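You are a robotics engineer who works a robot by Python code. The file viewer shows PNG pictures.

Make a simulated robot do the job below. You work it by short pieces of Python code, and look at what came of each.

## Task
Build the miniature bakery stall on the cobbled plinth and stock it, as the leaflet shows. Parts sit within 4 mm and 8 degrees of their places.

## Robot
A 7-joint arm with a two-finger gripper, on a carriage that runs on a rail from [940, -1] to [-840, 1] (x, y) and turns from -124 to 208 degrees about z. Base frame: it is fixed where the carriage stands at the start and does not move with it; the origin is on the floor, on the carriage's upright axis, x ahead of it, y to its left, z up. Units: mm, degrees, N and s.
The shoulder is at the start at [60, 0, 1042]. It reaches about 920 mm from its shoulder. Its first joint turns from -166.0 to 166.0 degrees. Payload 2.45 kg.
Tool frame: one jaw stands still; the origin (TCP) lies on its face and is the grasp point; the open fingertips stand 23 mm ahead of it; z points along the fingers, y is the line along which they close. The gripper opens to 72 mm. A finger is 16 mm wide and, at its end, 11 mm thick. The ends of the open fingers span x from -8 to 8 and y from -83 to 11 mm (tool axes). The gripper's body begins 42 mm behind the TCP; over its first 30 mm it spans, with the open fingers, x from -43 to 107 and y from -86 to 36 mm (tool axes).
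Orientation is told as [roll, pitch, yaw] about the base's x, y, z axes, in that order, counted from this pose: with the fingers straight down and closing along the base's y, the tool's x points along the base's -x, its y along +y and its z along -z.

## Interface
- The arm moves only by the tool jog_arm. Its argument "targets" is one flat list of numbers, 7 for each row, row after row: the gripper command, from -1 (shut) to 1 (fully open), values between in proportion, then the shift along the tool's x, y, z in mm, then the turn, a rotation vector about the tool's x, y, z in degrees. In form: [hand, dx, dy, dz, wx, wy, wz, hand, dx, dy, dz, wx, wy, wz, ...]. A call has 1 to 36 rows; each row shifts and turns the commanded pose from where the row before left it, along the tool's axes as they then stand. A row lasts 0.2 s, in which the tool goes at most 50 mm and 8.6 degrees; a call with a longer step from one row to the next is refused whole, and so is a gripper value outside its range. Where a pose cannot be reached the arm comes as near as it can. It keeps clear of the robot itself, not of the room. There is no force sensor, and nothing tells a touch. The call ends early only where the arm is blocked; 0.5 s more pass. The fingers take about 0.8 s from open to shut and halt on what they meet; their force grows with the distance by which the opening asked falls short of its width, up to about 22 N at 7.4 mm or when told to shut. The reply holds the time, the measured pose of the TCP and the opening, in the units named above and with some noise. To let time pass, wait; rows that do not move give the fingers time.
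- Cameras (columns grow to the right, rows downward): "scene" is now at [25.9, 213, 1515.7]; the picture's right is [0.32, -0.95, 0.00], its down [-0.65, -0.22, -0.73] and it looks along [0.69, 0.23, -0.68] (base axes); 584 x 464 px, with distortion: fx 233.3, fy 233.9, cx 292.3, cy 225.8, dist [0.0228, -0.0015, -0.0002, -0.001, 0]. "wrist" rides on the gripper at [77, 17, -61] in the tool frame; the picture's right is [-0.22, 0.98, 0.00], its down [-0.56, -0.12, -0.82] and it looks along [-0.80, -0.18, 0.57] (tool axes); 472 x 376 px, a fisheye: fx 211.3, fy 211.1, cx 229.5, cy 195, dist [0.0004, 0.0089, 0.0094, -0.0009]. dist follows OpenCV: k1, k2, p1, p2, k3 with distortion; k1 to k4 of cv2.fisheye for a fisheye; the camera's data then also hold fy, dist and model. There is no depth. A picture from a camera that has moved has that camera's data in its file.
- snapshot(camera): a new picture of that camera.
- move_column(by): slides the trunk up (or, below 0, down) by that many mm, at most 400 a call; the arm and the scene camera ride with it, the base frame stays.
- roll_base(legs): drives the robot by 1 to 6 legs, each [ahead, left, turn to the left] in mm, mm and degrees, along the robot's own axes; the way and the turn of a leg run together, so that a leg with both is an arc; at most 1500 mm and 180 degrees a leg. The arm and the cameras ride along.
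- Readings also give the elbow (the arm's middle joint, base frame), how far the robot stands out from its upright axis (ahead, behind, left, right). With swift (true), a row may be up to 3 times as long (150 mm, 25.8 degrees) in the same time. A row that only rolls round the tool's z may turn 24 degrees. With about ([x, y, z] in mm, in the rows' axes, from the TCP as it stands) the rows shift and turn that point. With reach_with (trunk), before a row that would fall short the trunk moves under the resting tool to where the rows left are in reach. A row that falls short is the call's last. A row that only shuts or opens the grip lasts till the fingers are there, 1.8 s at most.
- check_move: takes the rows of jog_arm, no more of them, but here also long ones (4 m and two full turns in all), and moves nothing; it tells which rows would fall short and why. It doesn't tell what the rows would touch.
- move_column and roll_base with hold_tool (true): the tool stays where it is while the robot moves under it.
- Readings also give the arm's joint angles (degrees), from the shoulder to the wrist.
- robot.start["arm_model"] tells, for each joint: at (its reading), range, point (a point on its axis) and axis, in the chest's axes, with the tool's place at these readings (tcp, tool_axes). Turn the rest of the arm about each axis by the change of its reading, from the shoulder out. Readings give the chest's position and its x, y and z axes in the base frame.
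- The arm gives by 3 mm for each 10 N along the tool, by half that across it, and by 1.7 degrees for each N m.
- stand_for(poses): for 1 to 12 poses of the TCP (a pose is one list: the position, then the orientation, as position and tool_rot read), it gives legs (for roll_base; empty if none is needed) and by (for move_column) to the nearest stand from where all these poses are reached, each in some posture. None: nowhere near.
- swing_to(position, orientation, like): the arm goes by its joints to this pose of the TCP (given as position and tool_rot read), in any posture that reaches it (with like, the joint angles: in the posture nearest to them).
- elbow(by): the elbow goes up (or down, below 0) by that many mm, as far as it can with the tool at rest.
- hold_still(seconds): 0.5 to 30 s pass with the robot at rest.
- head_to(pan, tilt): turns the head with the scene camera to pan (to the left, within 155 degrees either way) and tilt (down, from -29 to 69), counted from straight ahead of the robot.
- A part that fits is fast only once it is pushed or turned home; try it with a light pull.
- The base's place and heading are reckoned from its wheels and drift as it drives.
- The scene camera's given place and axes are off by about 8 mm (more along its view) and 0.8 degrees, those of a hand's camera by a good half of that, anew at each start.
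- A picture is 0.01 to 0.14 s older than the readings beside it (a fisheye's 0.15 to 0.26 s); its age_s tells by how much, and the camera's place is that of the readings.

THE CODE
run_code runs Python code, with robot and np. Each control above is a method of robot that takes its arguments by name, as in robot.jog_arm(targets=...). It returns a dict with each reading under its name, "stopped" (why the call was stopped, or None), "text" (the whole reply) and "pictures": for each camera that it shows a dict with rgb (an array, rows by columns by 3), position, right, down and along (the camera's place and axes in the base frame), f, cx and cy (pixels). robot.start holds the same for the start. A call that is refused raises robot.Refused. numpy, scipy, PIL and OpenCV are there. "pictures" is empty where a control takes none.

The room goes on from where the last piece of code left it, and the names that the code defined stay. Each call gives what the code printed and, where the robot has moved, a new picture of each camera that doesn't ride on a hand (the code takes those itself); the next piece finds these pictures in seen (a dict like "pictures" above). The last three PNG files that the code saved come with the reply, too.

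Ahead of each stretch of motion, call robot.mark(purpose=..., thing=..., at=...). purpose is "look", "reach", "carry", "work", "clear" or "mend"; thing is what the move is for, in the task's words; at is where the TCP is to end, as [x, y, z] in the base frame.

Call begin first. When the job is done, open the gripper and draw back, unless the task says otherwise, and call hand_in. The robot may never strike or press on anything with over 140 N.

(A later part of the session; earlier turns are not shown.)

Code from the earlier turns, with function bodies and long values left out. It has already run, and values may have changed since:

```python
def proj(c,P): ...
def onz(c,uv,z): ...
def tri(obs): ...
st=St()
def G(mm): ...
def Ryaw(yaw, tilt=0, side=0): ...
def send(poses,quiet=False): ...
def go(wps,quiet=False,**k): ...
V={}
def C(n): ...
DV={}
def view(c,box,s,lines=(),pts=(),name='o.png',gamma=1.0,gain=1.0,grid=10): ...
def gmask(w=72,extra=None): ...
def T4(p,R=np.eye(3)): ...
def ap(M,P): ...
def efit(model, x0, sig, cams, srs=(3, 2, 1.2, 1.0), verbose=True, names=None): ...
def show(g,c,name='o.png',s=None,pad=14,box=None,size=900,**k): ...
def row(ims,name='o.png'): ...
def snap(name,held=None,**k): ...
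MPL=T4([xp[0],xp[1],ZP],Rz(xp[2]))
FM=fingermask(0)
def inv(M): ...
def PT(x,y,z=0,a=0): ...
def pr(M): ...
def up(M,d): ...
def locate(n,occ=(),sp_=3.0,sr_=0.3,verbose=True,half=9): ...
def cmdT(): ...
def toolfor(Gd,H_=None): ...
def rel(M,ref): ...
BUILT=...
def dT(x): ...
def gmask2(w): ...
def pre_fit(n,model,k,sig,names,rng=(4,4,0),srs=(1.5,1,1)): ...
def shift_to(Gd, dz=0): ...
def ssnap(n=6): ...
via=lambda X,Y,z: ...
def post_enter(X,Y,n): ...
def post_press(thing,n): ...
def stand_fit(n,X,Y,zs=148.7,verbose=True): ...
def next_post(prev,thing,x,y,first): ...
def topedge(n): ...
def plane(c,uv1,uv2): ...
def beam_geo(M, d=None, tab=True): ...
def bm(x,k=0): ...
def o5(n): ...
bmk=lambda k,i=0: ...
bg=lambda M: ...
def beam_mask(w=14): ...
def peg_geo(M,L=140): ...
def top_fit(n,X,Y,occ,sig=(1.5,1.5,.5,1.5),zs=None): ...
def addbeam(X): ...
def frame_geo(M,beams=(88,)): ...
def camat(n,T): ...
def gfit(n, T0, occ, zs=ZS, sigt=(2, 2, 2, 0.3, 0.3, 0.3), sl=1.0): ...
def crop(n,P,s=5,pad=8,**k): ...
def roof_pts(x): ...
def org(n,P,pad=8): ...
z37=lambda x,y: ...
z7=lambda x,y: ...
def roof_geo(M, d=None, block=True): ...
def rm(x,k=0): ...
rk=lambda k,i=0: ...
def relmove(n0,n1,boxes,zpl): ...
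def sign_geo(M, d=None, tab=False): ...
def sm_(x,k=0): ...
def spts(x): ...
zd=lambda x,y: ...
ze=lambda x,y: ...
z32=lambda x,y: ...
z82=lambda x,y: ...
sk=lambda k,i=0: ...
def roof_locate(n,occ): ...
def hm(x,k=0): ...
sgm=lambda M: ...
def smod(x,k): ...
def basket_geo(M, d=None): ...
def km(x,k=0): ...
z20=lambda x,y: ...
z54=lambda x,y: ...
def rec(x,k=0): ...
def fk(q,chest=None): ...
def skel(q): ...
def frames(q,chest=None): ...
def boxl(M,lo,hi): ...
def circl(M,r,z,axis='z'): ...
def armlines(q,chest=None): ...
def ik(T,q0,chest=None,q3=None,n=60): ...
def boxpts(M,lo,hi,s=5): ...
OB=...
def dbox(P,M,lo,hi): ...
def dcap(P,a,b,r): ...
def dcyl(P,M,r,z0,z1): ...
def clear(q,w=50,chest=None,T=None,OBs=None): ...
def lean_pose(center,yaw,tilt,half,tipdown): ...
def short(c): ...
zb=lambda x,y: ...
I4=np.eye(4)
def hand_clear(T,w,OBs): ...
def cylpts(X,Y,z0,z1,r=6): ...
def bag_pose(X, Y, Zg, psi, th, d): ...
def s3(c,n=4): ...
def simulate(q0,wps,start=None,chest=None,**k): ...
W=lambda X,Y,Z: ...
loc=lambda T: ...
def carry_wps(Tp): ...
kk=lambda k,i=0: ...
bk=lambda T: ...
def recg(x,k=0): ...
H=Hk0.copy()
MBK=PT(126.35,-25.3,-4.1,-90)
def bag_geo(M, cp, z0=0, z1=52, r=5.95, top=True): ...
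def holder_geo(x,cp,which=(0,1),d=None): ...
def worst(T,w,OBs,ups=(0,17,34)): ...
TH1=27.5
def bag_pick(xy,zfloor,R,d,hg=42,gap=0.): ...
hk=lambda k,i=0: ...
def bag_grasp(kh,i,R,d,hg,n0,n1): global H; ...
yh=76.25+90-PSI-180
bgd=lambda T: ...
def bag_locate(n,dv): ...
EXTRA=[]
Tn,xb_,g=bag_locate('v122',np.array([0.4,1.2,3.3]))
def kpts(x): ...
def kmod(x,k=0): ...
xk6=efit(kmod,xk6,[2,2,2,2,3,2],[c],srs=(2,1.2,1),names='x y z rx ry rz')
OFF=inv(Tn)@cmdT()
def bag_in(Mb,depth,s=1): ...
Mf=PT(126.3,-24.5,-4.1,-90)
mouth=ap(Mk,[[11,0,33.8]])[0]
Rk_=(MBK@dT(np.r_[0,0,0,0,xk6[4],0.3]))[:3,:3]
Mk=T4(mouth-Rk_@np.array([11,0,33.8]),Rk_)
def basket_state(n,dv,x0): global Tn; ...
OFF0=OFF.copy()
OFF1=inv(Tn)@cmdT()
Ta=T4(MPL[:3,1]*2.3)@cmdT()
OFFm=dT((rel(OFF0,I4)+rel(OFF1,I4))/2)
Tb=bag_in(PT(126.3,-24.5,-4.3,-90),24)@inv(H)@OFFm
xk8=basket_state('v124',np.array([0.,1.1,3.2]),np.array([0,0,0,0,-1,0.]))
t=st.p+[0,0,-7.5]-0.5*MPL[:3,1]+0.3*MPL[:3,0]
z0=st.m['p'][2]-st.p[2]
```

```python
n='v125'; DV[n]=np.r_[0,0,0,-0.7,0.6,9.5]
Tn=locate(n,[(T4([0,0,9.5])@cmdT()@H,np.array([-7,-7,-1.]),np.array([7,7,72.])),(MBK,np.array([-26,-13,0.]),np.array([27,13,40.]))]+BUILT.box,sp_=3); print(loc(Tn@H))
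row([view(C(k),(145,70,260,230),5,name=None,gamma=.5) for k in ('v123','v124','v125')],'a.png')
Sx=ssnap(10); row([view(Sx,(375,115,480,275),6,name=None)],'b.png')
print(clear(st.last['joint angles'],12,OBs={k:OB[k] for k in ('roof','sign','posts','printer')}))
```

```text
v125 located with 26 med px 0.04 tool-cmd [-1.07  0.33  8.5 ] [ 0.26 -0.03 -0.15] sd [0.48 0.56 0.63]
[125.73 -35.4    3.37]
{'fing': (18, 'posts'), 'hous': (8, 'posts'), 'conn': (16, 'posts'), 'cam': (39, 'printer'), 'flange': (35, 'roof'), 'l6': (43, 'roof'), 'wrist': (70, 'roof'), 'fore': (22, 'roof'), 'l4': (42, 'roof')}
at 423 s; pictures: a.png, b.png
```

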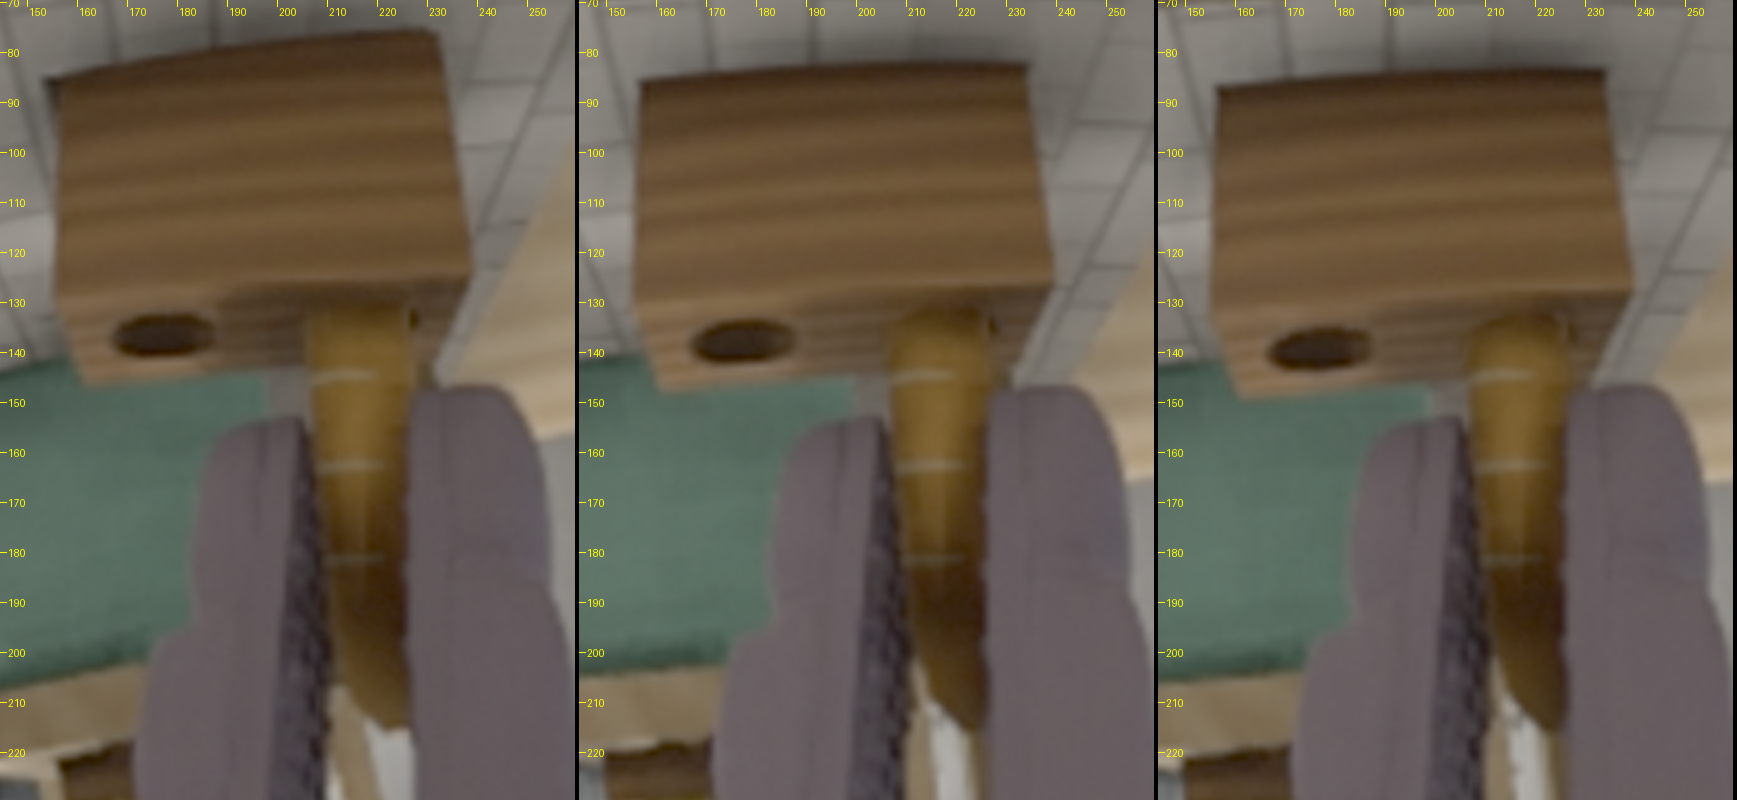

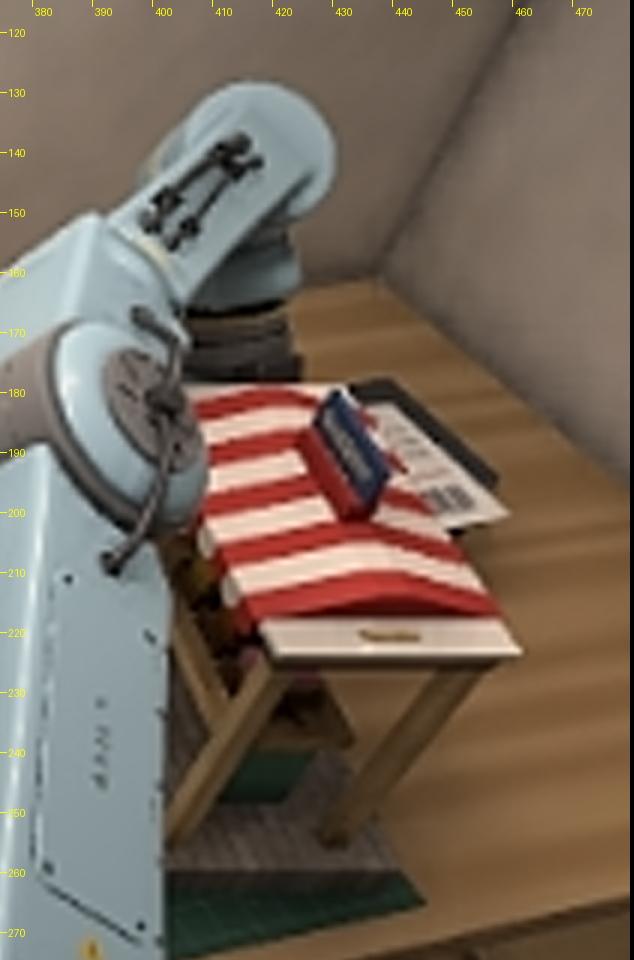

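```python
B1=(125.9,-35.6); B2=(126.4,-13.7)
OB['bag']=cylpts(*B1,29,73.5); OB['basket']=boxpts(PT(126.2,-24.7,-4.6,-90),np.array([-22,-12,0.]),np.array([22,12,34.]),2)
ob={k:OB[k] for k in ('roof','posts','bag','basket','printer')}
for psi,th in ((42,46),(44,45),(46,44),(46,46),(48,45)):
  for d in (0.5,2):
    T=bag_pose(*B2,3.4+42,psi,th,d); print(psi,th,d,s3(worst(T,20,ob,ups=(0,16,32))))
TH2=45; Rg2=Ryaw(-30,TH2); Tg2=bag_pick([388.5,516.2],850.6,Rg2,1,gap=2.6); hov2=Tg2[:3,3]-Rg2[:,2]*40
p0=st.p+[0,0,6.3]; Rc=st.R.copy()
pre=[(p0+Rc[:,1]*1.4+[0,0,.5],None,None,3),(p0+Rc[:,1]*1.4+[0,0,46],None,None,18)]
wps5=[(W(150,20,104),Rc,None,26),(W(152,88,114),Rc),(W(42,155,130),Ryaw(yh+4,TH1+2),26),([700,490,1020],Ryaw(-58,36)),([430,530,985],Ryaw(-32,TH2)),(hov2+[0,0,22],Rg2,None,32),(hov2,Rg2,None,18)]
Q5=simulate(st.last['joint angles'],pre+wps5,start=(p0,Rc),sm=1.5)
for q,T,e in Q5:
    T=up(T,2.3); print(' ',loc(T).round(0),q.round(0),round(e,1),s3(hand_clear(T,24,{k:OB[k] for k in OB if k not in ('plinth',)}),3))
```

```text
42 46 0.5 fixF:4.8/bag hous:4.9/posts movF:10.3/basket conn:25.2/roof
42 46 2 fixF:3.6/bag hous:3.9/posts movF:9.0/basket conn:24.7/roof
44 45 0.5 fixF:4.2/bag hous:6.2/posts movF:10.4/basket conn:25.0/roof
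44 45 2 fixF:3.1/bag hous:5.1/posts movF:9.2/basket conn:24.6/roof
46 44 0.5 fixF:3.5/bag hous:7.5/posts movF:10.6/basket conn:24.9/roof
46 44 2 fixF:2.5/bag hous:6.4/posts movF:9.4/basket conn:24.4/roof
46 46 0.5 fixF:3.7/bag hous:9.6/posts movF:10.4/basket conn:26.8/roof
46 46 2 fixF:2.6/bag hous:8.6/posts movF:9.2/basket conn:26.3/roof
48 45 0.5 fixF:3.1/bag movF:10.5/basket hous:10.9/posts conn:26.6/roof
48 45 2 fixF:2.0/bag movF:9.3/basket hous:9.9/posts conn:26.1/roof
  [135. -39.  64.] [ 25.  78. -57.  33. -10. 122.  79.] 0.0 fixF:0.4/bag movF:10.0/basket hous:11.8/posts
  [136. -40.  75.] [ 26.  77. -58.  32. -11. 125.  78.] 0.0 fixF:1.1/bag movF:10.9/bag hous:12.0/posts
  [136. -40.  92.] [ 26.  76. -58.  30. -14. 128.  76.] 0.0 fixF:2.9/bag hous:12.1/posts movF:12.2/bag
  [137. -34. 105.] [ 26.  75. -58.  29. -15. 130.  75.] 0.0 hous:8.4/roof fixF:10.1/bag conn:11.7/roof
  [142. -12. 107.] [ 23.  75. -58.  32. -15. 129.  76.] 0.0 hous:15.6/roof conn:16.8/roof fixF:17.6/bag
  [148.  13. 107.] [ 20.  74. -58.  35. -14. 129.  78.] 0.0 conn:22.4/roof movF:24.7/posts hous:29.4/roof
  [151.  49. 111.] [ 15.  72. -59.  40. -13. 127.  80.] 0.0 conn:26.8/roof movF:35.5/posts fixF:40.2/posts
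  [144.  86. 117.] [  9.  70. -60.  48. -11. 123.  82.] 0.0 conn:34.4/roof fixF:41.9/posts hous:50.5/roof
  [113. 112. 122.] [  1.  66. -61.  63.  -8. 114.  84.] 0.0 cam:27.8/leaflet conn:33.4/roof hous:34.7/roof
  [ 77. 134. 127.] [ -6.  62. -63.  75.  -5. 106.  84.] 0.0 hous:45.5/roof cam:46.1/leaflet conn:52.6/roof
  [ 46. 159. 132.] [-12.  59. -65.  85.  -4. 101.  85.] 0.0 cam:66.4/leaflet hous:70.6/roof conn:78.5/roof
  [ 28. 196. 136.] [-19.  57. -67.  90.  -5.  99.  85.] 0.0 cam:74.2/leaflet hous:109.3/roof conn:115.6/roof
  [ 14. 236. 140.] [-26.  56. -67.  94.  -6.  97.  86.] 0.0 cam:78.4/leaflet l6:145.5/leaflet hous:151.8/roof
  [  0. 277. 144.] [-32.  55. -68.  96.  -7.  97.  87.] 0.0 cam:83.0/leaflet l6:149.6/leaflet flange:159.8/leaflet
  [-14. 317. 147.] [-38.  54. -68.  98.  -9.  97.  88.] 0.0 cam:88.2/leaflet l6:153.8/leaflet flange:164.4/leaflet
  [-25. 358. 149.] [-43.  54. -67.  98. -11.  99.  89.] 0.0 cam:90.9/leaflet l6:155.4/leaflet hous:165.7/leaflet
  [-30. 399. 145.] [-48.  55. -66.  96. -12. 101.  90.] 0.0 cam:85.8/leaflet l6:149.4/leaflet hous:158.4/leaflet
  [-34. 442. 139.] [-51.  56. -64.  93. -14. 104.  90.] 0.0 cam:79.5/leaflet l6:142.0/leaflet hous:149.6/leaflet
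  [-38. 484. 134.] [-53.  58. -62.  89. -16. 107.  90.] 0.0 cam:73.7/leaflet hous:132.3/bags l6:135.1/leaflet
  [-42. 526. 129.] [-55.  59. -60.  84. -18. 111.  90.] 0.0 cam:72.6/leaflet hous:105.5/bags movF:125.9/bags
  [-46. 568. 123.] [-56.  61. -58.  77. -22. 117.  89.] 0.0 cam:75.0/bags hous:87.7/bags movF:91.7/bags
  [-50. 610. 117.] [-56.  64. -55.  70. -26. 123.  87.] 0.0 movF:61.6/bags cam:71.2/bags fixF:74.5/bags
  [-52. 644. 109.] [-56.  67. -53.  62. -30. 129.  85.] 0.0 movF:37.2/bags fixF:44.7/bags hous:74.9/bags
  [-53. 673.  99.] [-54.  70. -51.  54. -33. 136.  84.] 0.0 movF:24.7/bags fixF:27.6/bags hous:80.5/bags
  [-54. 697.  87.] [-53.  73. -49.  46. -38. 143.  81.] 0.0 fixF:24.3/bags movF:26.7/bags hous:87.7/bags
  [-54. 702.  73.] [-52.  74. -49.  44. -37. 143.  82.] 0.0 fixF:17.5/bags movF:21.6/bags hous:80.7/bags
  [-54. 702.  67.] [-52.  75. -49.  45. -35. 142.  83.] 0.0 fixF:15.1/bags movF:19.7/bags hous:76.8/bags
at 423 s; pictures: none, as the robot has not moved
```

```python
Rg2=Ryaw(-15,TH2); Tg2=bag_pick([388.5,516.2],850.6,Rg2,1,gap=2.6); hov2=Tg2[:3,3]-Rg2[:,2]*40
wps5=[(W(150,20,104),Rc,None,26),(W(152,88,114),Rc),(W(42,155,130),Ryaw(yh+4,TH1+2),26),([700,490,1020],Ryaw(-54,36)),([430,525,985],Ryaw(-18,TH2)),(hov2+[0,0,22],Rg2,None,32),(hov2,Rg2,None,18)]
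robot.mark(purpose='clear',thing='first baguette',at=(st.p+[0,0,50]).tolist())
go([(st.p+[0,0,6.3],None,None,4)],sm=1,quiet=True); p0=st.p.copy(); send([[p0,st.R.copy(),G(24)]],quiet=True)
robot.mark(purpose='reach',thing='second baguette',at=Tg2[:3,3].tolist())
go([(p0+Rc[:,1]*1.4+[0,0,.5],None,None,3),(p0+Rc[:,1]*1.4+[0,0,44],None,None,15)]+wps5,sm=1.5)
snap('v126')
V['v126']['mask']=gmask2(26)&FM; cp=C('v126')['position']; WH=(1,)
hk=lambda k,i=0: holder_geo(k,cp,which=WH)
kh=pre_fit('v126',hk,[366.3,516.3,861,0.],[2,2,2,.5],'x y z a',rng=(3,3,3))
show(hk(kh),C('v126'),name='a.png',gamma=.7)
```

```text
t 430.1 at [347.6 536.2 940.2] [0.1, -45.0, -15.1] err [-0.78  0.35  3.76] [ 0.07 -0.02 -0.03] w 26.2 q [-60.2  73.  -54.2  54.  -26.4 124.2  82. ]
x=366.17(0.18) y=516.70(0.11) z=862.12(0.13) a=-0.07(0.08)
  n,med px: [(229, 0.09)]
at 431 s; pictures: scene, v126.png, a.png
```

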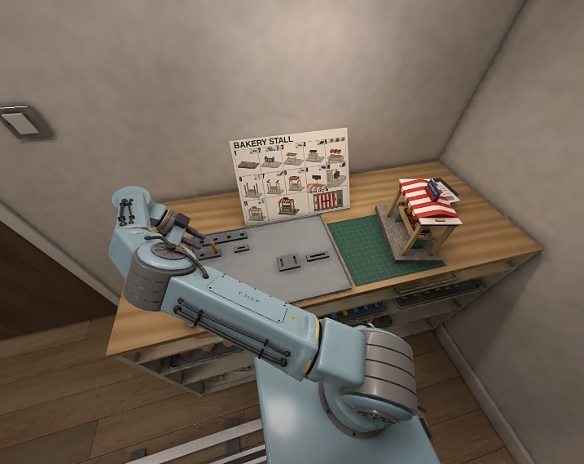

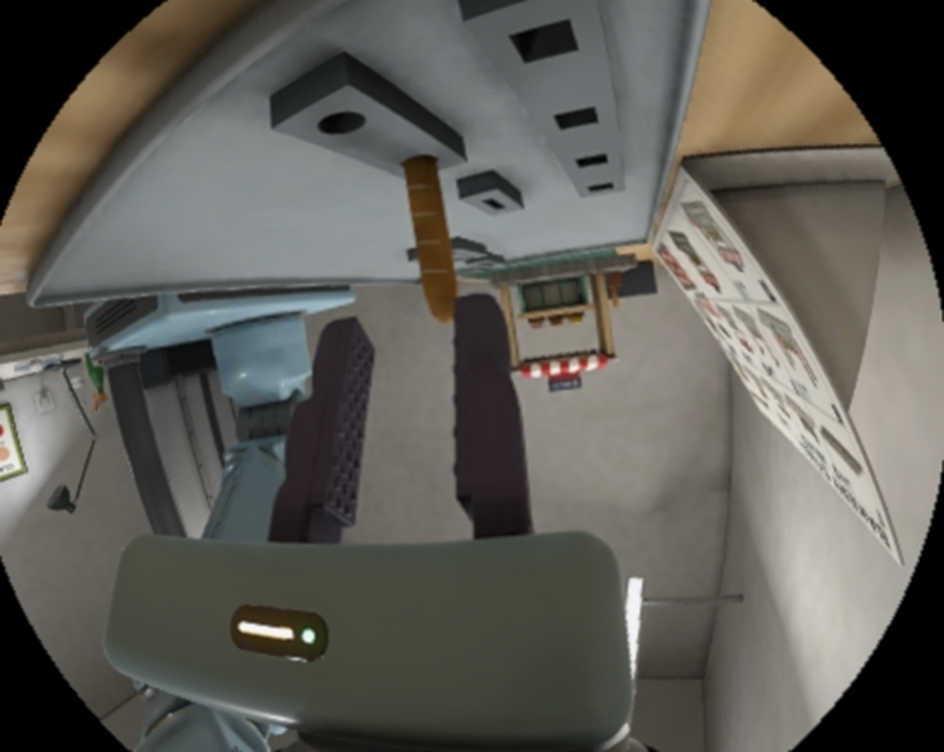

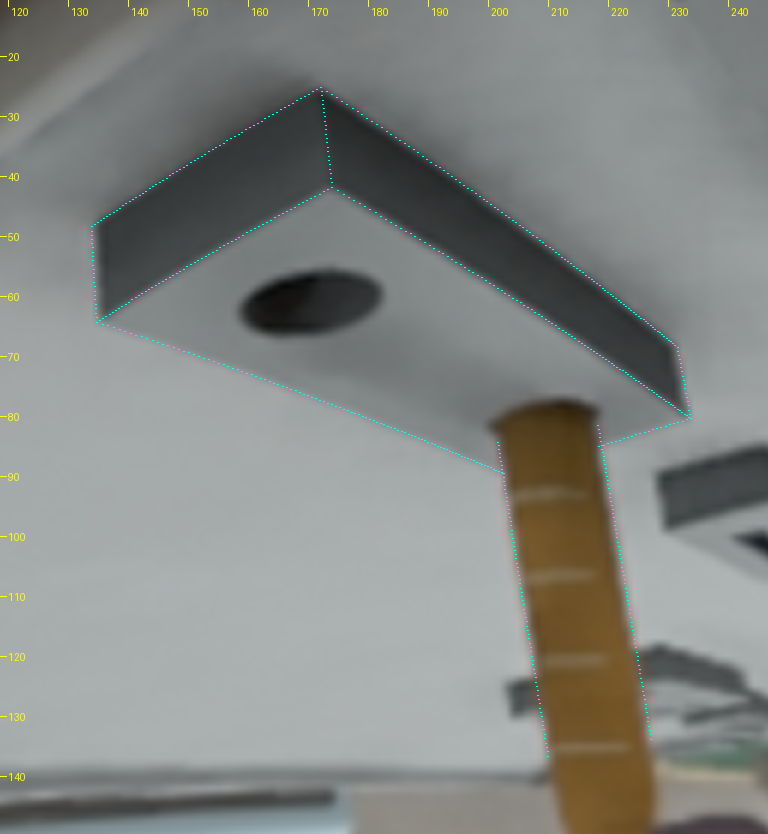

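```python
bag_grasp(kh,1,Rg2,0.8,42,'v127','v128')
a=H[:3,2]; t=-H[0,3]/a[0]; print('crossing: height',t,'d',23-(H[2,3]+t*a[2]))
```

```text
t 432.0 at [374.9 525.1 913. ] [0.1, -44.9, -15.0] err [ 0.25 -1.14  3.45] [0.09 0.08 0.07] w 26.2 q [-63.2  73.3 -56.4  64.4 -17.9 112.6  85.9]
t 432.8 at [374.  525.  913.9] [-0.1, -45.0, -15.0] err [-0.65 -1.24  4.35] [-0.07  0.02 -0.07] w 10.0 q [-63.1  73.2 -56.3  64.3 -18.1 112.8  85.7]
x=366.30(0.18) y=517.16(0.16) z=862.29(0.13) a=-0.05(0.19)
  n,med px: [(73, 0.13)]
foot in tool [29.58 -5.21 51.78]
t 435.0 at [374.9 524.2 924.9] [0.1, -44.9, -15.2] err [ 0.25 -2.04  3.35] [ 0.09  0.08 -0.13] w 10.0 q [-63.3  72.2 -56.5  64.4 -19.2 113.7  85. ]
crossing: height 41.83034658400942 d 0.7990678240480307
at 436 s; pictures: scene, a.png
```

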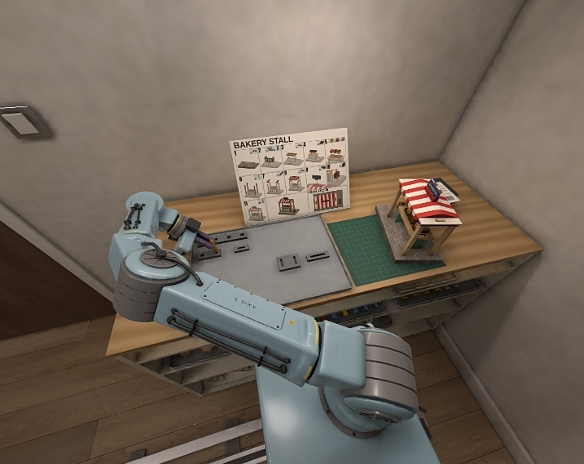

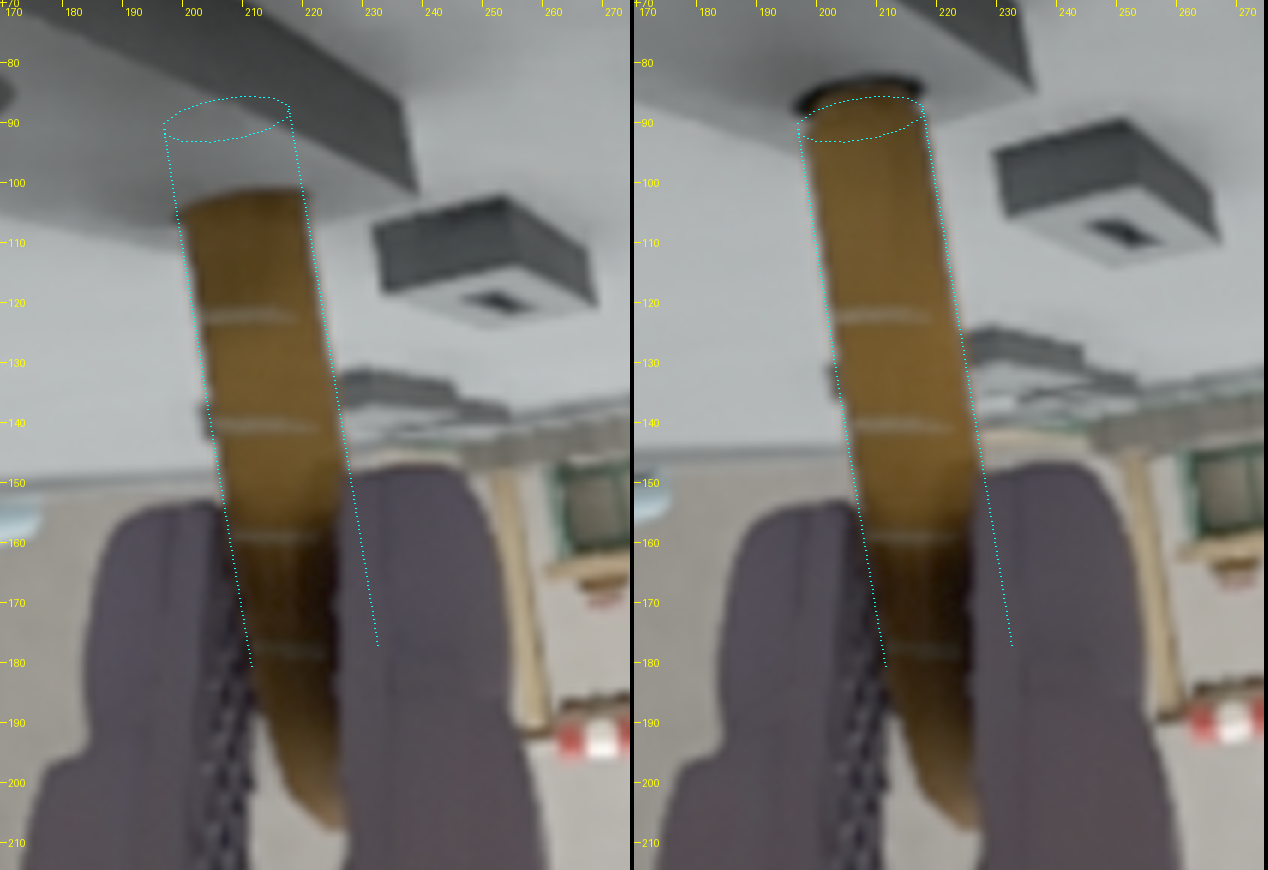

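```python
print(tri([(C('v73'),(336.5,99.5)),(C('v89'),(326,192.5)),(C('v107'),(335,110.5)),(C('v102'),(338.5,125))]))
print(tri([(C('v73'),(388,325.5)),(C('v89'),(350.5,337.5)),(C('v107'),(378,267.5)),(C('v102'),(376.5,285))]))
print(onz(C('v73'),[(343,182)],850),onz(C('v107'),[(341,170)],850))
```

```text
(array([913.83, 616.97, 854.7 ]), [[-0.1, -2.0], [-0.2, -0.2], [0.8, 1.6], [-0.5, -0.1]])
(array([ 915.66,  750.27, 1114.34]), [[1.5, -0.3], [-1.1, -0.4], [0.2, 0.7], [0.1, -0.1]])
[[913.64 816.02 850.  ]] [[913.1  804.73 850.  ]]
at 436 s; pictures: none, as the robot has not moved
```

```python
OB['leaflet']=np.array([[x,616+(z-855)*0.51,z] for x in np.linspace(495,918,60) for z in np.arange(850,1125,6)]); OB.pop('bags',None)
PSI=46; GOAL=PT(*B2,29.3,90-PSI); OFF=np.eye(4)
Th=T4([0.3,-0.8,-2.8])@toolfor(up(GOAL,5)); Rh=Th[:3,:3]; print(loc(Th)); p0=st.p.copy(); yh=76.25+90-PSI-180
wps6=[(p0+[0,0,5],None,None,2.5),(p0+[0,0,25],None,None,15),(p0+[10,-2,70],None,None,30),([700,470,1030],Ryaw(-52,TH2)),(W(35,140,150),Ryaw(yh-6,TH2)),(W(128,95,125),Ryaw(yh-5,TH2),None,34),(W(145,45,102),Rh,None,28),(Th[:3,3]+[0,0,3]+MPL[:3,0]*8+MPL[:3,1]*12,Rh,None,20),(Th[:3,3],Rh,None,8)]
Q6=simulate(st.last['joint angles'],wps6+[(Th[:3,3]-[0,0,31],None,None,12)],sm=2)
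bgd=lambda T:min((round(dcyl(OB[k],T@H,6,0,70)),k) for k in ('posts','counter','printer','roof','bag','basket'))
for q,T,e in Q6[8:]: 
    T=T4([-.3,.8,2.8])@T; print(' ',loc(T).round(0),q.round(0),round(e,1),s3(hand_clear(T,12,{k:OB[k] for k in OB if k not in ('plinth',)}),3),'|',' '.join('%s:%d/%s'%(a,*b) for a,b in clear(q,12,OBs={k:OB[k] for k in ('roof','sign','leaflet')}).items() if a in ('fore','wrist')),bgd(T))
```

```text
[140.61  -7.03  89.03]
  [-58. 532. 139.] [-61.  60. -64.  87. -20. 107.  84.] 0.0 cam:91.5/leaflet hous:129.9/leaflet l6:132.5/leaflet | wrist:136/leaflet fore:138/leaflet (455, 'roof')
  [-55. 489. 144.] [-59.  59. -66.  92. -19. 105.  84.] 0.0 cam:79.1/leaflet l6:129.2/leaflet hous:135.8/leaflet | wrist:120/leaflet fore:122/leaflet (412, 'roof')
  [-52. 445. 150.] [-56.  57. -68.  95. -18. 103.  84.] 0.0 cam:79.3/leaflet l6:128.0/leaflet hous:142.2/leaflet | wrist:117/leaflet fore:119/leaflet (370, 'roof')
  [-49. 402. 155.] [-53.  57. -69.  98. -18. 101.  84.] 0.0 cam:82.2/leaflet l6:129.8/leaflet flange:148.9/leaflet | wrist:119/leaflet fore:121/leaflet (327, 'roof')
  [-44. 359. 159.] [-48.  56. -70. 100. -17. 100.  83.] 0.0 cam:84.0/leaflet l6:130.5/leaflet flange:152.0/leaflet | wrist:119/leaflet fore:121/leaflet (285, 'roof')
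  [-32. 317. 160.] [-43.  57. -71. 100. -17.  99.  82.] 0.0 cam:80.3/leaflet l6:125.9/leaflet flange:148.9/leaflet | wrist:115/leaflet fore:117/leaflet (244, 'roof')
  [-17. 276. 158.] [-37.  57. -71.  98. -17.  98.  81.] 0.0 cam:72.5/leaflet l6:117.3/leaflet flange:141.5/leaflet | wrist:106/leaflet fore:108/leaflet (204, 'roof')
  [ -1. 235. 157.] [-30.  59. -70.  95. -17.  98.  79.] 0.0 cam:64.9/leaflet l6:108.8/leaflet flange:134.1/leaflet | wrist:97/leaflet fore:99/leaflet (164, 'roof')
  [ 15. 194. 155.] [-24.  60. -69.  90. -17.  99.  77.] 0.0 cam:57.6/leaflet l6:100.6/leaflet fixF:112.7/roof | wrist:89/leaflet fore:91/leaflet (123, 'roof')
  [ 33. 156. 153.] [-17.  62. -68.  85. -17. 101.  76.] 0.0 cam:48.3/leaflet fixF:75.5/roof hous:85.6/roof | wrist:78/leaflet fore:80/leaflet (86, 'roof')
  [ 57. 131. 147.] [-11.  64. -67.  78. -18. 104.  74.] 0.0 cam:29.8/leaflet fixF:51.8/roof hous:61.2/roof | wrist:60/leaflet fore:62/leaflet (61, 'roof')
  [ 86. 116. 139.] [ -6.  67. -65.  69. -20. 109.  72.] 0.0 cam:9.0/leaflet fixF:40.7/roof l6:46.0/leaflet | wrist:34/leaflet fore:36/leaflet (46, 'roof')
  [114. 101. 131.] [ -1.  70. -64.  59. -22. 115.  70.] 0.0 cam:5.1/leaflet l6:22.1/leaflet fixF:30.2/posts | wrist:10/leaflet fore:12/leaflet (37, 'roof')
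  [132.  81. 121.] [  3.  72. -63.  52. -23. 117.  69.] 0.0 l6:14.6/leaflet fixF:27.9/posts cam:28.7/leaflet | wrist:1/leaflet fore:3/leaflet (28, 'posts')
  [141.  58. 111.] [  6.  74. -62.  48. -22. 115.  68.] 0.0 movF:18.3/posts l6:23.3/leaflet fixF:31.3/posts | wrist:9/leaflet fore:11/leaflet (26, 'posts')
  [146.  36. 103.] [  9.  75. -62.  45. -22. 114.  67.] 0.0 movF:19.2/posts conn:29.9/roof hous:34.3/roof | wrist:24/leaflet fore:23/leaflet (30, 'basket')
  [148.  17.  98.] [ 12.  76. -61.  42. -22. 115.  67.] 0.0 hous:25.7/roof movF:27.9/posts conn:31.7/roof | wrist:40/leaflet fore:36/leaflet (13, 'basket')
  [147.   4.  94.] [ 13.  77. -61.  40. -22. 114.  66.] 0.0 hous:19.3/posts fixF:20.8/bag conn:30.9/roof | wrist:52/leaflet fore:46/leaflet (7, 'basket')
  [143.  -3.  92.] [ 14.  77. -61.  41. -21. 113.  67.] 0.0 hous:12.2/posts fixF:13.2/bag movF:24.8/bag | wrist:59/leaflet fore:52/leaflet (5, 'basket')
  [141.  -6.  84.] [ 14.  77. -61.  42. -20. 111.  68.] 0.0 fixF:6.5/bag hous:8.8/posts movF:20.3/bag | wrist:61/leaflet fore:52/leaflet (0, 'basket')
  [141.  -7.  73.] [ 13.  78. -61.  43. -19. 110.  69.] 0.0 fixF:3.6/bag hous:8.3/posts movF:18.3/bag | wrist:59/leaflet fore:48/leaflet (0, 'basket')
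  [141.  -7.  64.] [ 13.  79. -61.  43. -19. 109.  70.] 0.0 fixF:3.4/bag hous:8.4/posts movF:12.5/basket | wrist:58/leaflet fore:46/leaflet (0, 'basket')
  [141.  -7.  61.] [ 13.  79. -60.  43. -18. 108.  70.] 0.0 fixF:3.4/bag hous:8.5/posts movF:9.5/basket | wrist:57/leaflet fore:45/leaflet (0, 'basket')
at 436 s; pictures: none, as the robot has not moved
```

```python
wps6=[(p0+[0,0,5],None,None,2.5),(p0+[0,0,25],None,None,15),(p0+[10,-2,70],None,None,30),([700,480,1020],Ryaw(-54,35)),(W(42,155,132),Ryaw(-78,29)),(W(150,88,116),Ryaw(-80,29)),(W(152,35,104),Ryaw(-69,38),None,28),(Th[:3,3]+[0,0,3]+MPL[:3,0]*8+MPL[:3,1]*10,Rh,None,18),(Th[:3,3],Rh,None,8)]
Q6=simulate(st.last['joint angles'],wps6,sm=2)
for q,T,e in Q6[8:]: 
    T=T4([-.3,.8,2.8])@T; print(' ',loc(T).round(0),q.round(0),round(e,1),s3(hand_clear(T,12,{k:OB[k] for k in OB if k not in ('plinth',)}),3),'|',' '.join('%s:%d/%s'%(a,*b) for a,b in clear(q,12,OBs={k:OB[k] for k in ('roof','sign','leaflet')}).items() if a in ('fore','wrist')),bgd(T))
```

```text
[-54. 541. 134.] [-61.  59. -64.  87. -16. 104.  86.] 0.0 cam:93.6/leaflet hous:125.4/leaflet l6:132.9/leaflet | wrist:139/leaflet fore:141/leaflet (463, 'roof')
  [-50. 498. 138.] [-59.  58. -66.  92. -13. 101.  86.] 0.0 cam:73.8/leaflet l6:129.2/leaflet hous:131.7/leaflet | wrist:124/leaflet fore:126/leaflet (421, 'roof')
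  [-46. 456. 142.] [-56.  56. -68.  96. -11.  98.  87.] 0.0 cam:75.6/leaflet l6:133.5/leaflet hous:138.4/leaflet | wrist:123/leaflet fore:125/leaflet (379, 'roof')
  [-41. 413. 146.] [-53.  55. -69.  99. -10.  96.  86.] 0.0 cam:78.0/leaflet l6:136.9/leaflet hous:144.8/leaflet | wrist:126/leaflet fore:128/leaflet (337, 'roof')
  [-36. 371. 149.] [-48.  54. -70. 101.  -8.  95.  85.] 0.0 cam:80.3/leaflet l6:140.1/leaflet hous:150.7/leaflet | wrist:130/leaflet fore:132/leaflet (296, 'roof')
  [-26. 330. 149.] [-43.  54. -71. 101.  -7.  94.  85.] 0.0 cam:77.4/leaflet l6:138.3/leaflet hous:151.3/leaflet | wrist:128/leaflet fore:130/leaflet (256, 'roof')
  [-11. 290. 146.] [-36.  55. -71.  99.  -5.  94.  84.] 0.0 cam:69.9/leaflet l6:131.9/leaflet flange:145.1/leaflet | wrist:121/leaflet fore:123/leaflet (217, 'roof')
  [  5. 250. 143.] [-30.  56. -70.  97.  -4.  95.  83.] 0.0 cam:62.7/leaflet l6:125.4/leaflet flange:138.5/leaflet | wrist:115/leaflet fore:117/leaflet (179, 'roof')
  [ 21. 210. 139.] [-23.  57. -69.  93.  -3.  97.  83.] 0.0 cam:56.3/leaflet l6:119.6/leaflet hous:124.7/roof | wrist:109/leaflet fore:111/leaflet (141, 'roof')
  [ 39. 172. 136.] [-16.  59. -68.  88.  -3.  99.  82.] 0.0 cam:48.5/leaflet hous:84.7/roof conn:91.4/roof | wrist:101/leaflet fore:103/leaflet (104, 'roof')
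  [ 66. 142. 131.] [ -9.  61. -66.  79.  -4. 104.  82.] 0.0 cam:32.5/leaflet hous:53.6/roof conn:61.6/roof | wrist:83/leaflet fore:85/leaflet (75, 'roof')
  [102. 119. 126.] [ -2.  65. -64.  68.  -6. 111.  81.] 0.0 cam:17.7/leaflet hous:36.4/roof conn:41.4/roof | wrist:57/leaflet fore:59/leaflet (54, 'roof')
  [134.  96. 121.] [  5.  69. -61.  54. -10. 119.  79.] 0.0 conn:34.0/roof fixF:39.9/posts hous:48.3/roof | wrist:43/leaflet fore:45/leaflet (42, 'posts')
  [150.  71. 115.] [ 11.  72. -60.  43. -16. 125.  75.] 0.0 conn:38.3/roof movF:41.0/posts fixF:41.4/posts | wrist:43/leaflet fore:45/leaflet (36, 'posts')
  [152.  46. 109.] [ 13.  74. -60.  38. -20. 126.  70.] 0.0 movF:28.4/posts conn:31.8/roof fixF:41.5/posts | wrist:48/leaflet fore:47/leaflet (35, 'posts')
  [151.  25. 103.] [ 14.  76. -60.  37. -22. 123.  67.] 0.0 movF:26.5/posts hous:32.4/roof conn:32.9/roof | wrist:51/leaflet fore:47/leaflet (24, 'basket')
  [149.  10.  97.] [ 14.  77. -61.  38. -23. 118.  66.] 0.0 hous:23.5/roof fixF:27.3/bag conn:32.4/roof | wrist:53/leaflet fore:47/leaflet (10, 'basket')
  [146.  -1.  94.] [ 14.  77. -61.  40. -22. 114.  67.] 0.0 hous:15.9/posts fixF:17.3/bag movF:27.8/bag | wrist:57/leaflet fore:50/leaflet (7, 'basket')
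  [142.  -5.  92.] [ 14.  77. -61.  42. -21. 112.  67.] 0.0 hous:10.2/posts fixF:12.2/bag movF:23.7/bag | wrist:61/leaflet fore:54/leaflet (5, 'basket')
  [141.  -7.  92.] [ 14.  77. -61.  42. -21. 112.  67.] 0.0 hous:8.4/posts fixF:10.6/bag movF:22.6/bag | wrist:63/leaflet fore:55/leaflet (5, 'basket')
at 436 s; pictures: none, as the robot has not moved
```

```python
go(wps6,sm=2)
assert st.m['w']>8
EXTRA=[(PT(*B1,3),np.array([-7,-7,0.]),np.array([7,7,72.]))]
xk10=basket_state('v129',np.array([-0.3,0.8,2.8]),xk8)
print('foot vs goal',rel(Tn@H,GOAL)); view(C('v129'),(0,0,472,376),2,name='b.png',gamma=.8)
```

```text
t 441.6 at [1088.8  563.5  963.2] [0.0, -44.6, -59.8] err [-0.74 -2.91  2.62] [ 0.35  0.2  -0.05] w 10.0 q [ 13.4  75.7 -60.1  43.9 -21.1 110.2  67.8]
v129 located with 23 med px 0.05 tool-cmd [-0.49  0.66  2.1 ] [ 0.35  0.15 -0.04] sd [0.4  0.31 0.6 ]
x=-0.47(0.19) y=-0.11(0.29) z=-0.96(0.16) rx=0.26(0.42) ry=0.07(0.27) rz=-1.03(0.56)
  n,med px: [(107, 0.17)]
bottom corners [[114.6, -2.6, -5.1], [138.6, -3.0, -5.0], [113.8, -46.6, -5.1], [137.8, -47.0, -5.0]] foot [126.52 -13.31  33.49]
foot vs goal [ 0.36  0.2   4.19 -0.05 -0.37 -0.04]
at 442 s; pictures: scene, a.png, b.png
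```

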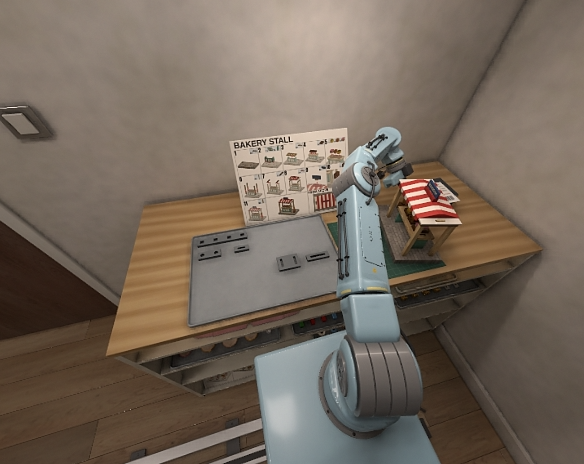

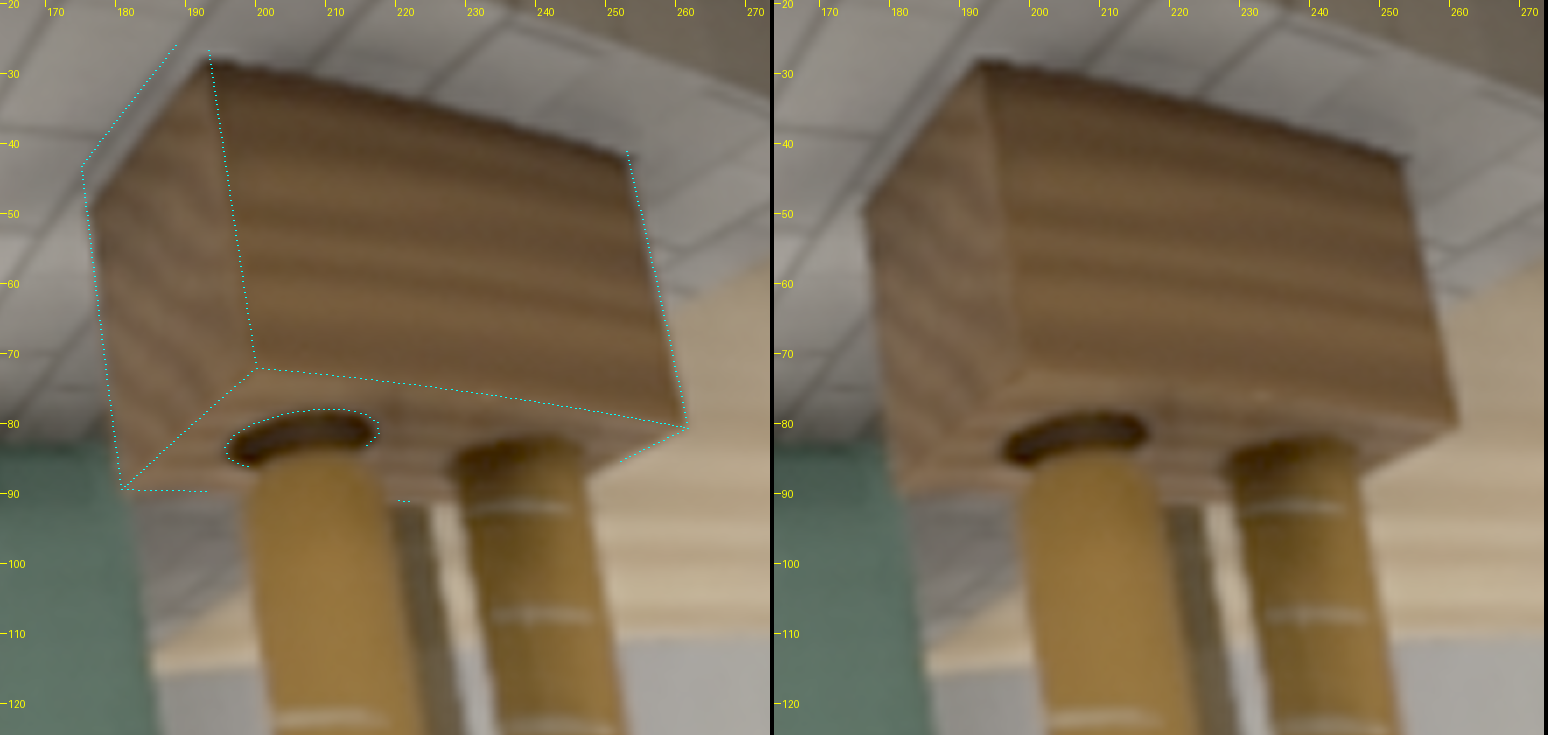

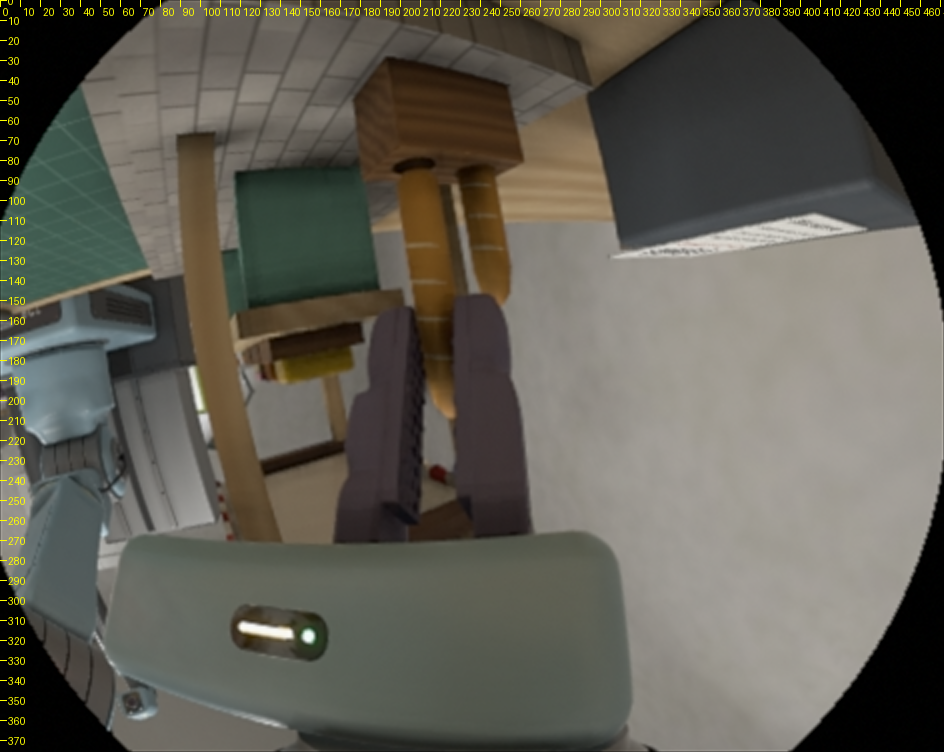

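```python
import inspect
print(xk10, OB.keys())
x=basket_state('v130',np.array([-0.5,0.7,2.1]),xk10)
print(rel(Tn@H,GOAL))
```

```text
[-0.47 -0.11 -0.96  0.26  0.07 -1.03] dict_keys(['roof', 'sign', 'posts', 'counter', 'goods', 'printer', 'plinth', 'leaflet', 'basket', 'bag'])
v130 located with 23 med px 0.05 tool-cmd [-0.48  0.66  2.03] [ 0.33  0.14 -0.06] sd [0.4  0.31 0.59]
x=-0.48(0.19) y=-0.13(0.27) z=-0.96(0.16) rx=0.27(0.42) ry=0.02(0.28) rz=-0.88(0.48)
  n,med px: [(98, 0.14)]
bottom corners [[114.6, -2.6, -5.1], [138.6, -3.0, -5.0], [113.9, -46.6, -5.1], [137.9, -47.0, -5.0]] foot [126.5  -13.32  33.43]
[ 0.33  0.21  4.13 -0.04 -0.36 -0.06]
at 443 s; pictures: scene, a.png
```

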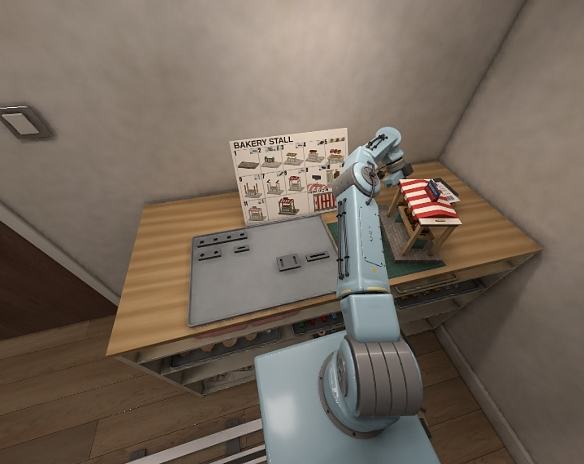

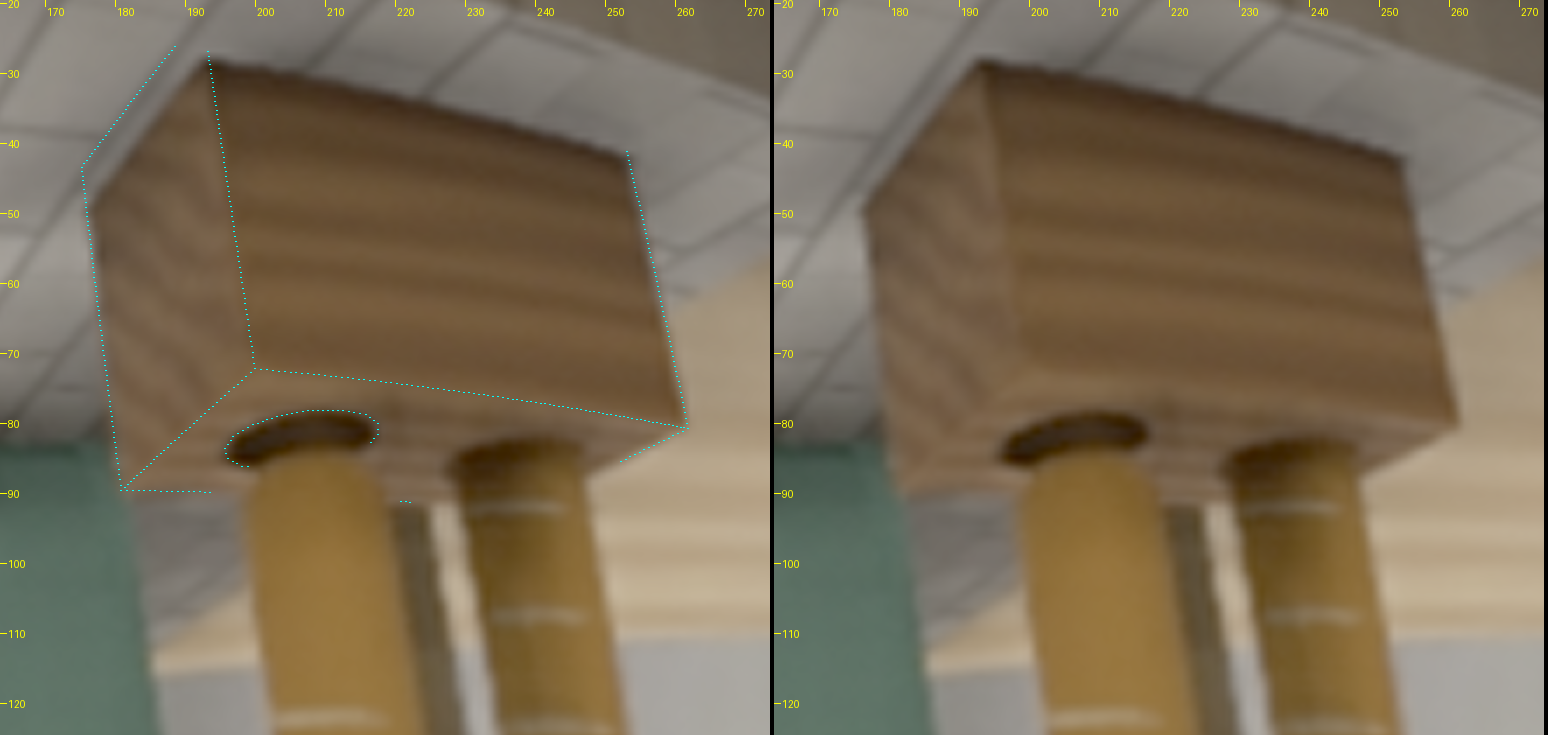

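```python
p_in=shift_to(GOAL)
print(p_in-st.p)
p_end=p_in+[0,0,-26.0]
robot.mark(purpose='carry',thing='second baguette',at=p_end.tolist())
e0=st.m['p']-st.p; print('err before',e0)
go([(p_in+[0,0,1.5],None,None,2.6),(p_in+[0,0,-9],None,None,3.2)],sm=1.2)
x=basket_state('v131',np.array([-0.5,0.7,2.1]),x)
print(rel(Tn@H,GOAL))
```

```text
[ 0.35 -0.18 -4.13]
err before [-0.74 -2.61  2.62]
t 444.0 at [1090.   564.2  949.8] [0.0, -44.6, -59.9] err [ 0.12 -2.03  2.35] [ 0.35  0.2  -0.15] w 10.0 q [ 13.3  76.7 -59.7  44.2 -20.2 108.9  69.1]
v131 located with 29 med px 0.05 tool-cmd [-0.49  0.71  2.03] [ 0.33  0.21 -0.06] sd [0.33 0.24 0.41]
x=-0.32(0.20) y=-0.38(0.28) z=-1.02(0.14) rx=0.24(0.63) ry=0.48(0.56) rz=-0.53(0.60)
  n,med px: [(88, 0.17)]
bottom corners [[114.2, -2.9, -5.0], [138.2, -3.1, -4.9], [113.8, -46.9, -5.4], [137.8, -47.1, -5.3]] foot [126.43 -13.62  20.29]
[ 0.08  0.03 -9.01  0.01 -0.39 -0.06]
at 445 s; pictures: scene, a.png
```

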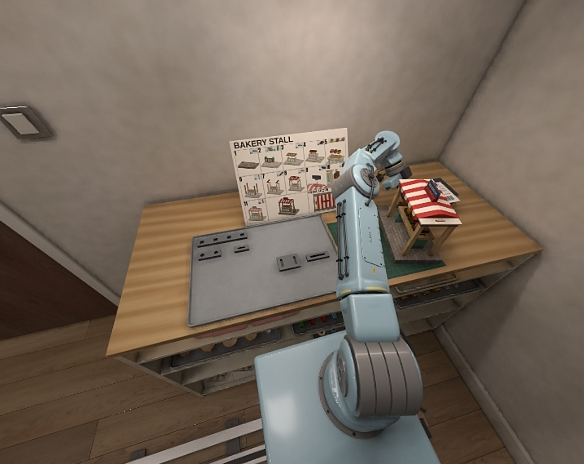

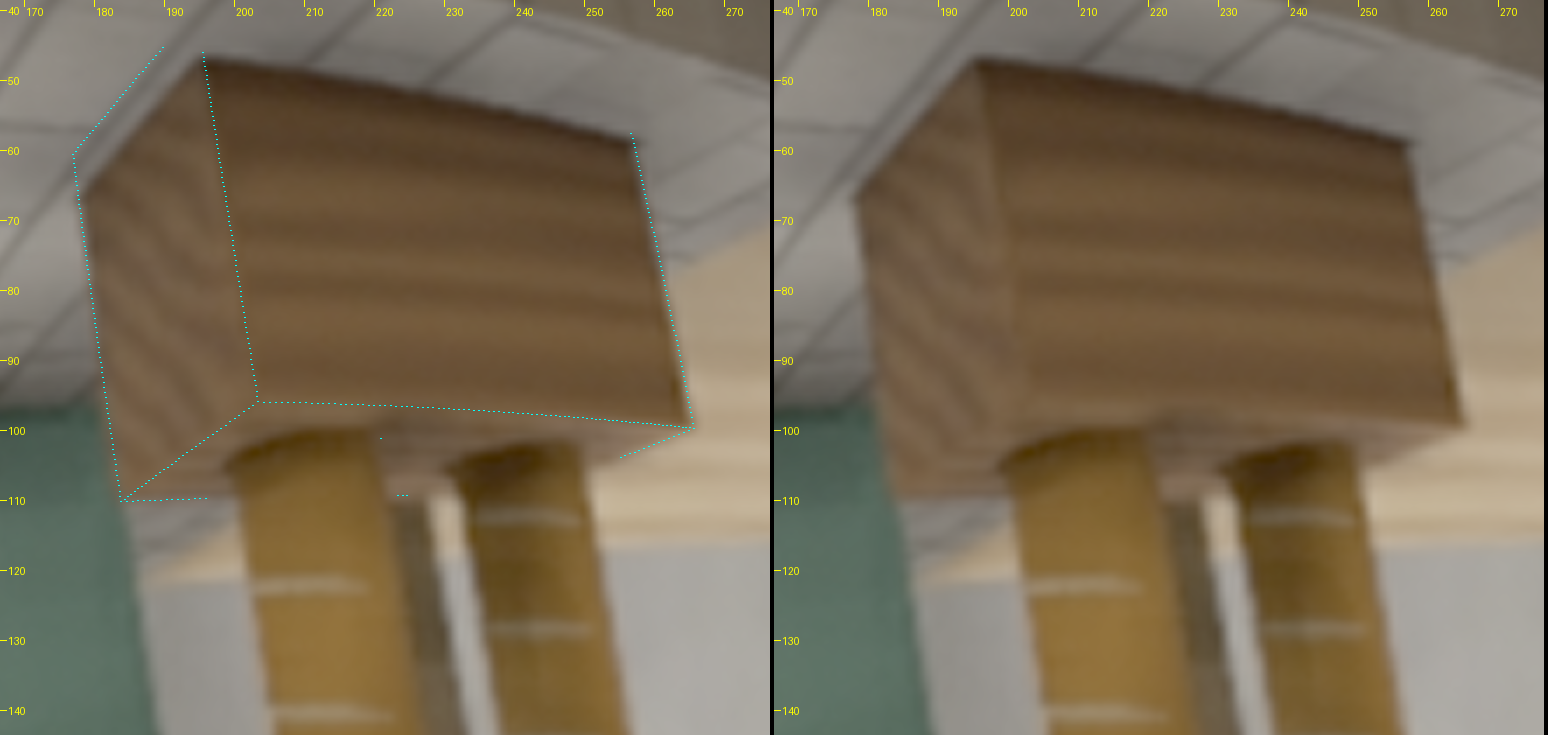

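```python
p_end=st.p+[0,0,-19.0]
robot.mark(purpose='work',thing='second baguette',at=p_end.tolist())
go([(st.p+[0,0,-14],None,None,4.5),(p_end,None,None,2.5)],sm=1.2)
x=basket_state('v132',np.array([-0.5,0.7,3.2]),x)
print(rel(Tn@H,GOAL))
```

```text
t 446.0 at [1088.7  563.8  933.9] [0.1, -44.7, -60.0] err [-1.18 -2.43  5.45] [ 0.3   0.09 -0.18] w 10.0 q [ 13.2  77.8 -59.3  44.6 -19.1 107.3  70.8]
locate: too few 1
Traceback (most recent call last):
  File "code239", line 4, in <module>
    x=basket_state('v132',np.array([-0.5,0.7,3.2]),x)
  File "code225", line 9, in basket_state
    occ=[(Tn@H,np.array([-6.5,-6.5,-1.]),np.array([6.5,6.5,72.])),(MPL,np.array([139.,-70,-10]),np.array([152.,70,0.]))]+EXTRA
          ~~^~
ValueError: matmul: Input operand 0 does not have enough dimensions (has 0, gufunc core with signature (n?,k),(k,m?)->(n?,m?) requires 1)
at 447 s; pictures: scene
```

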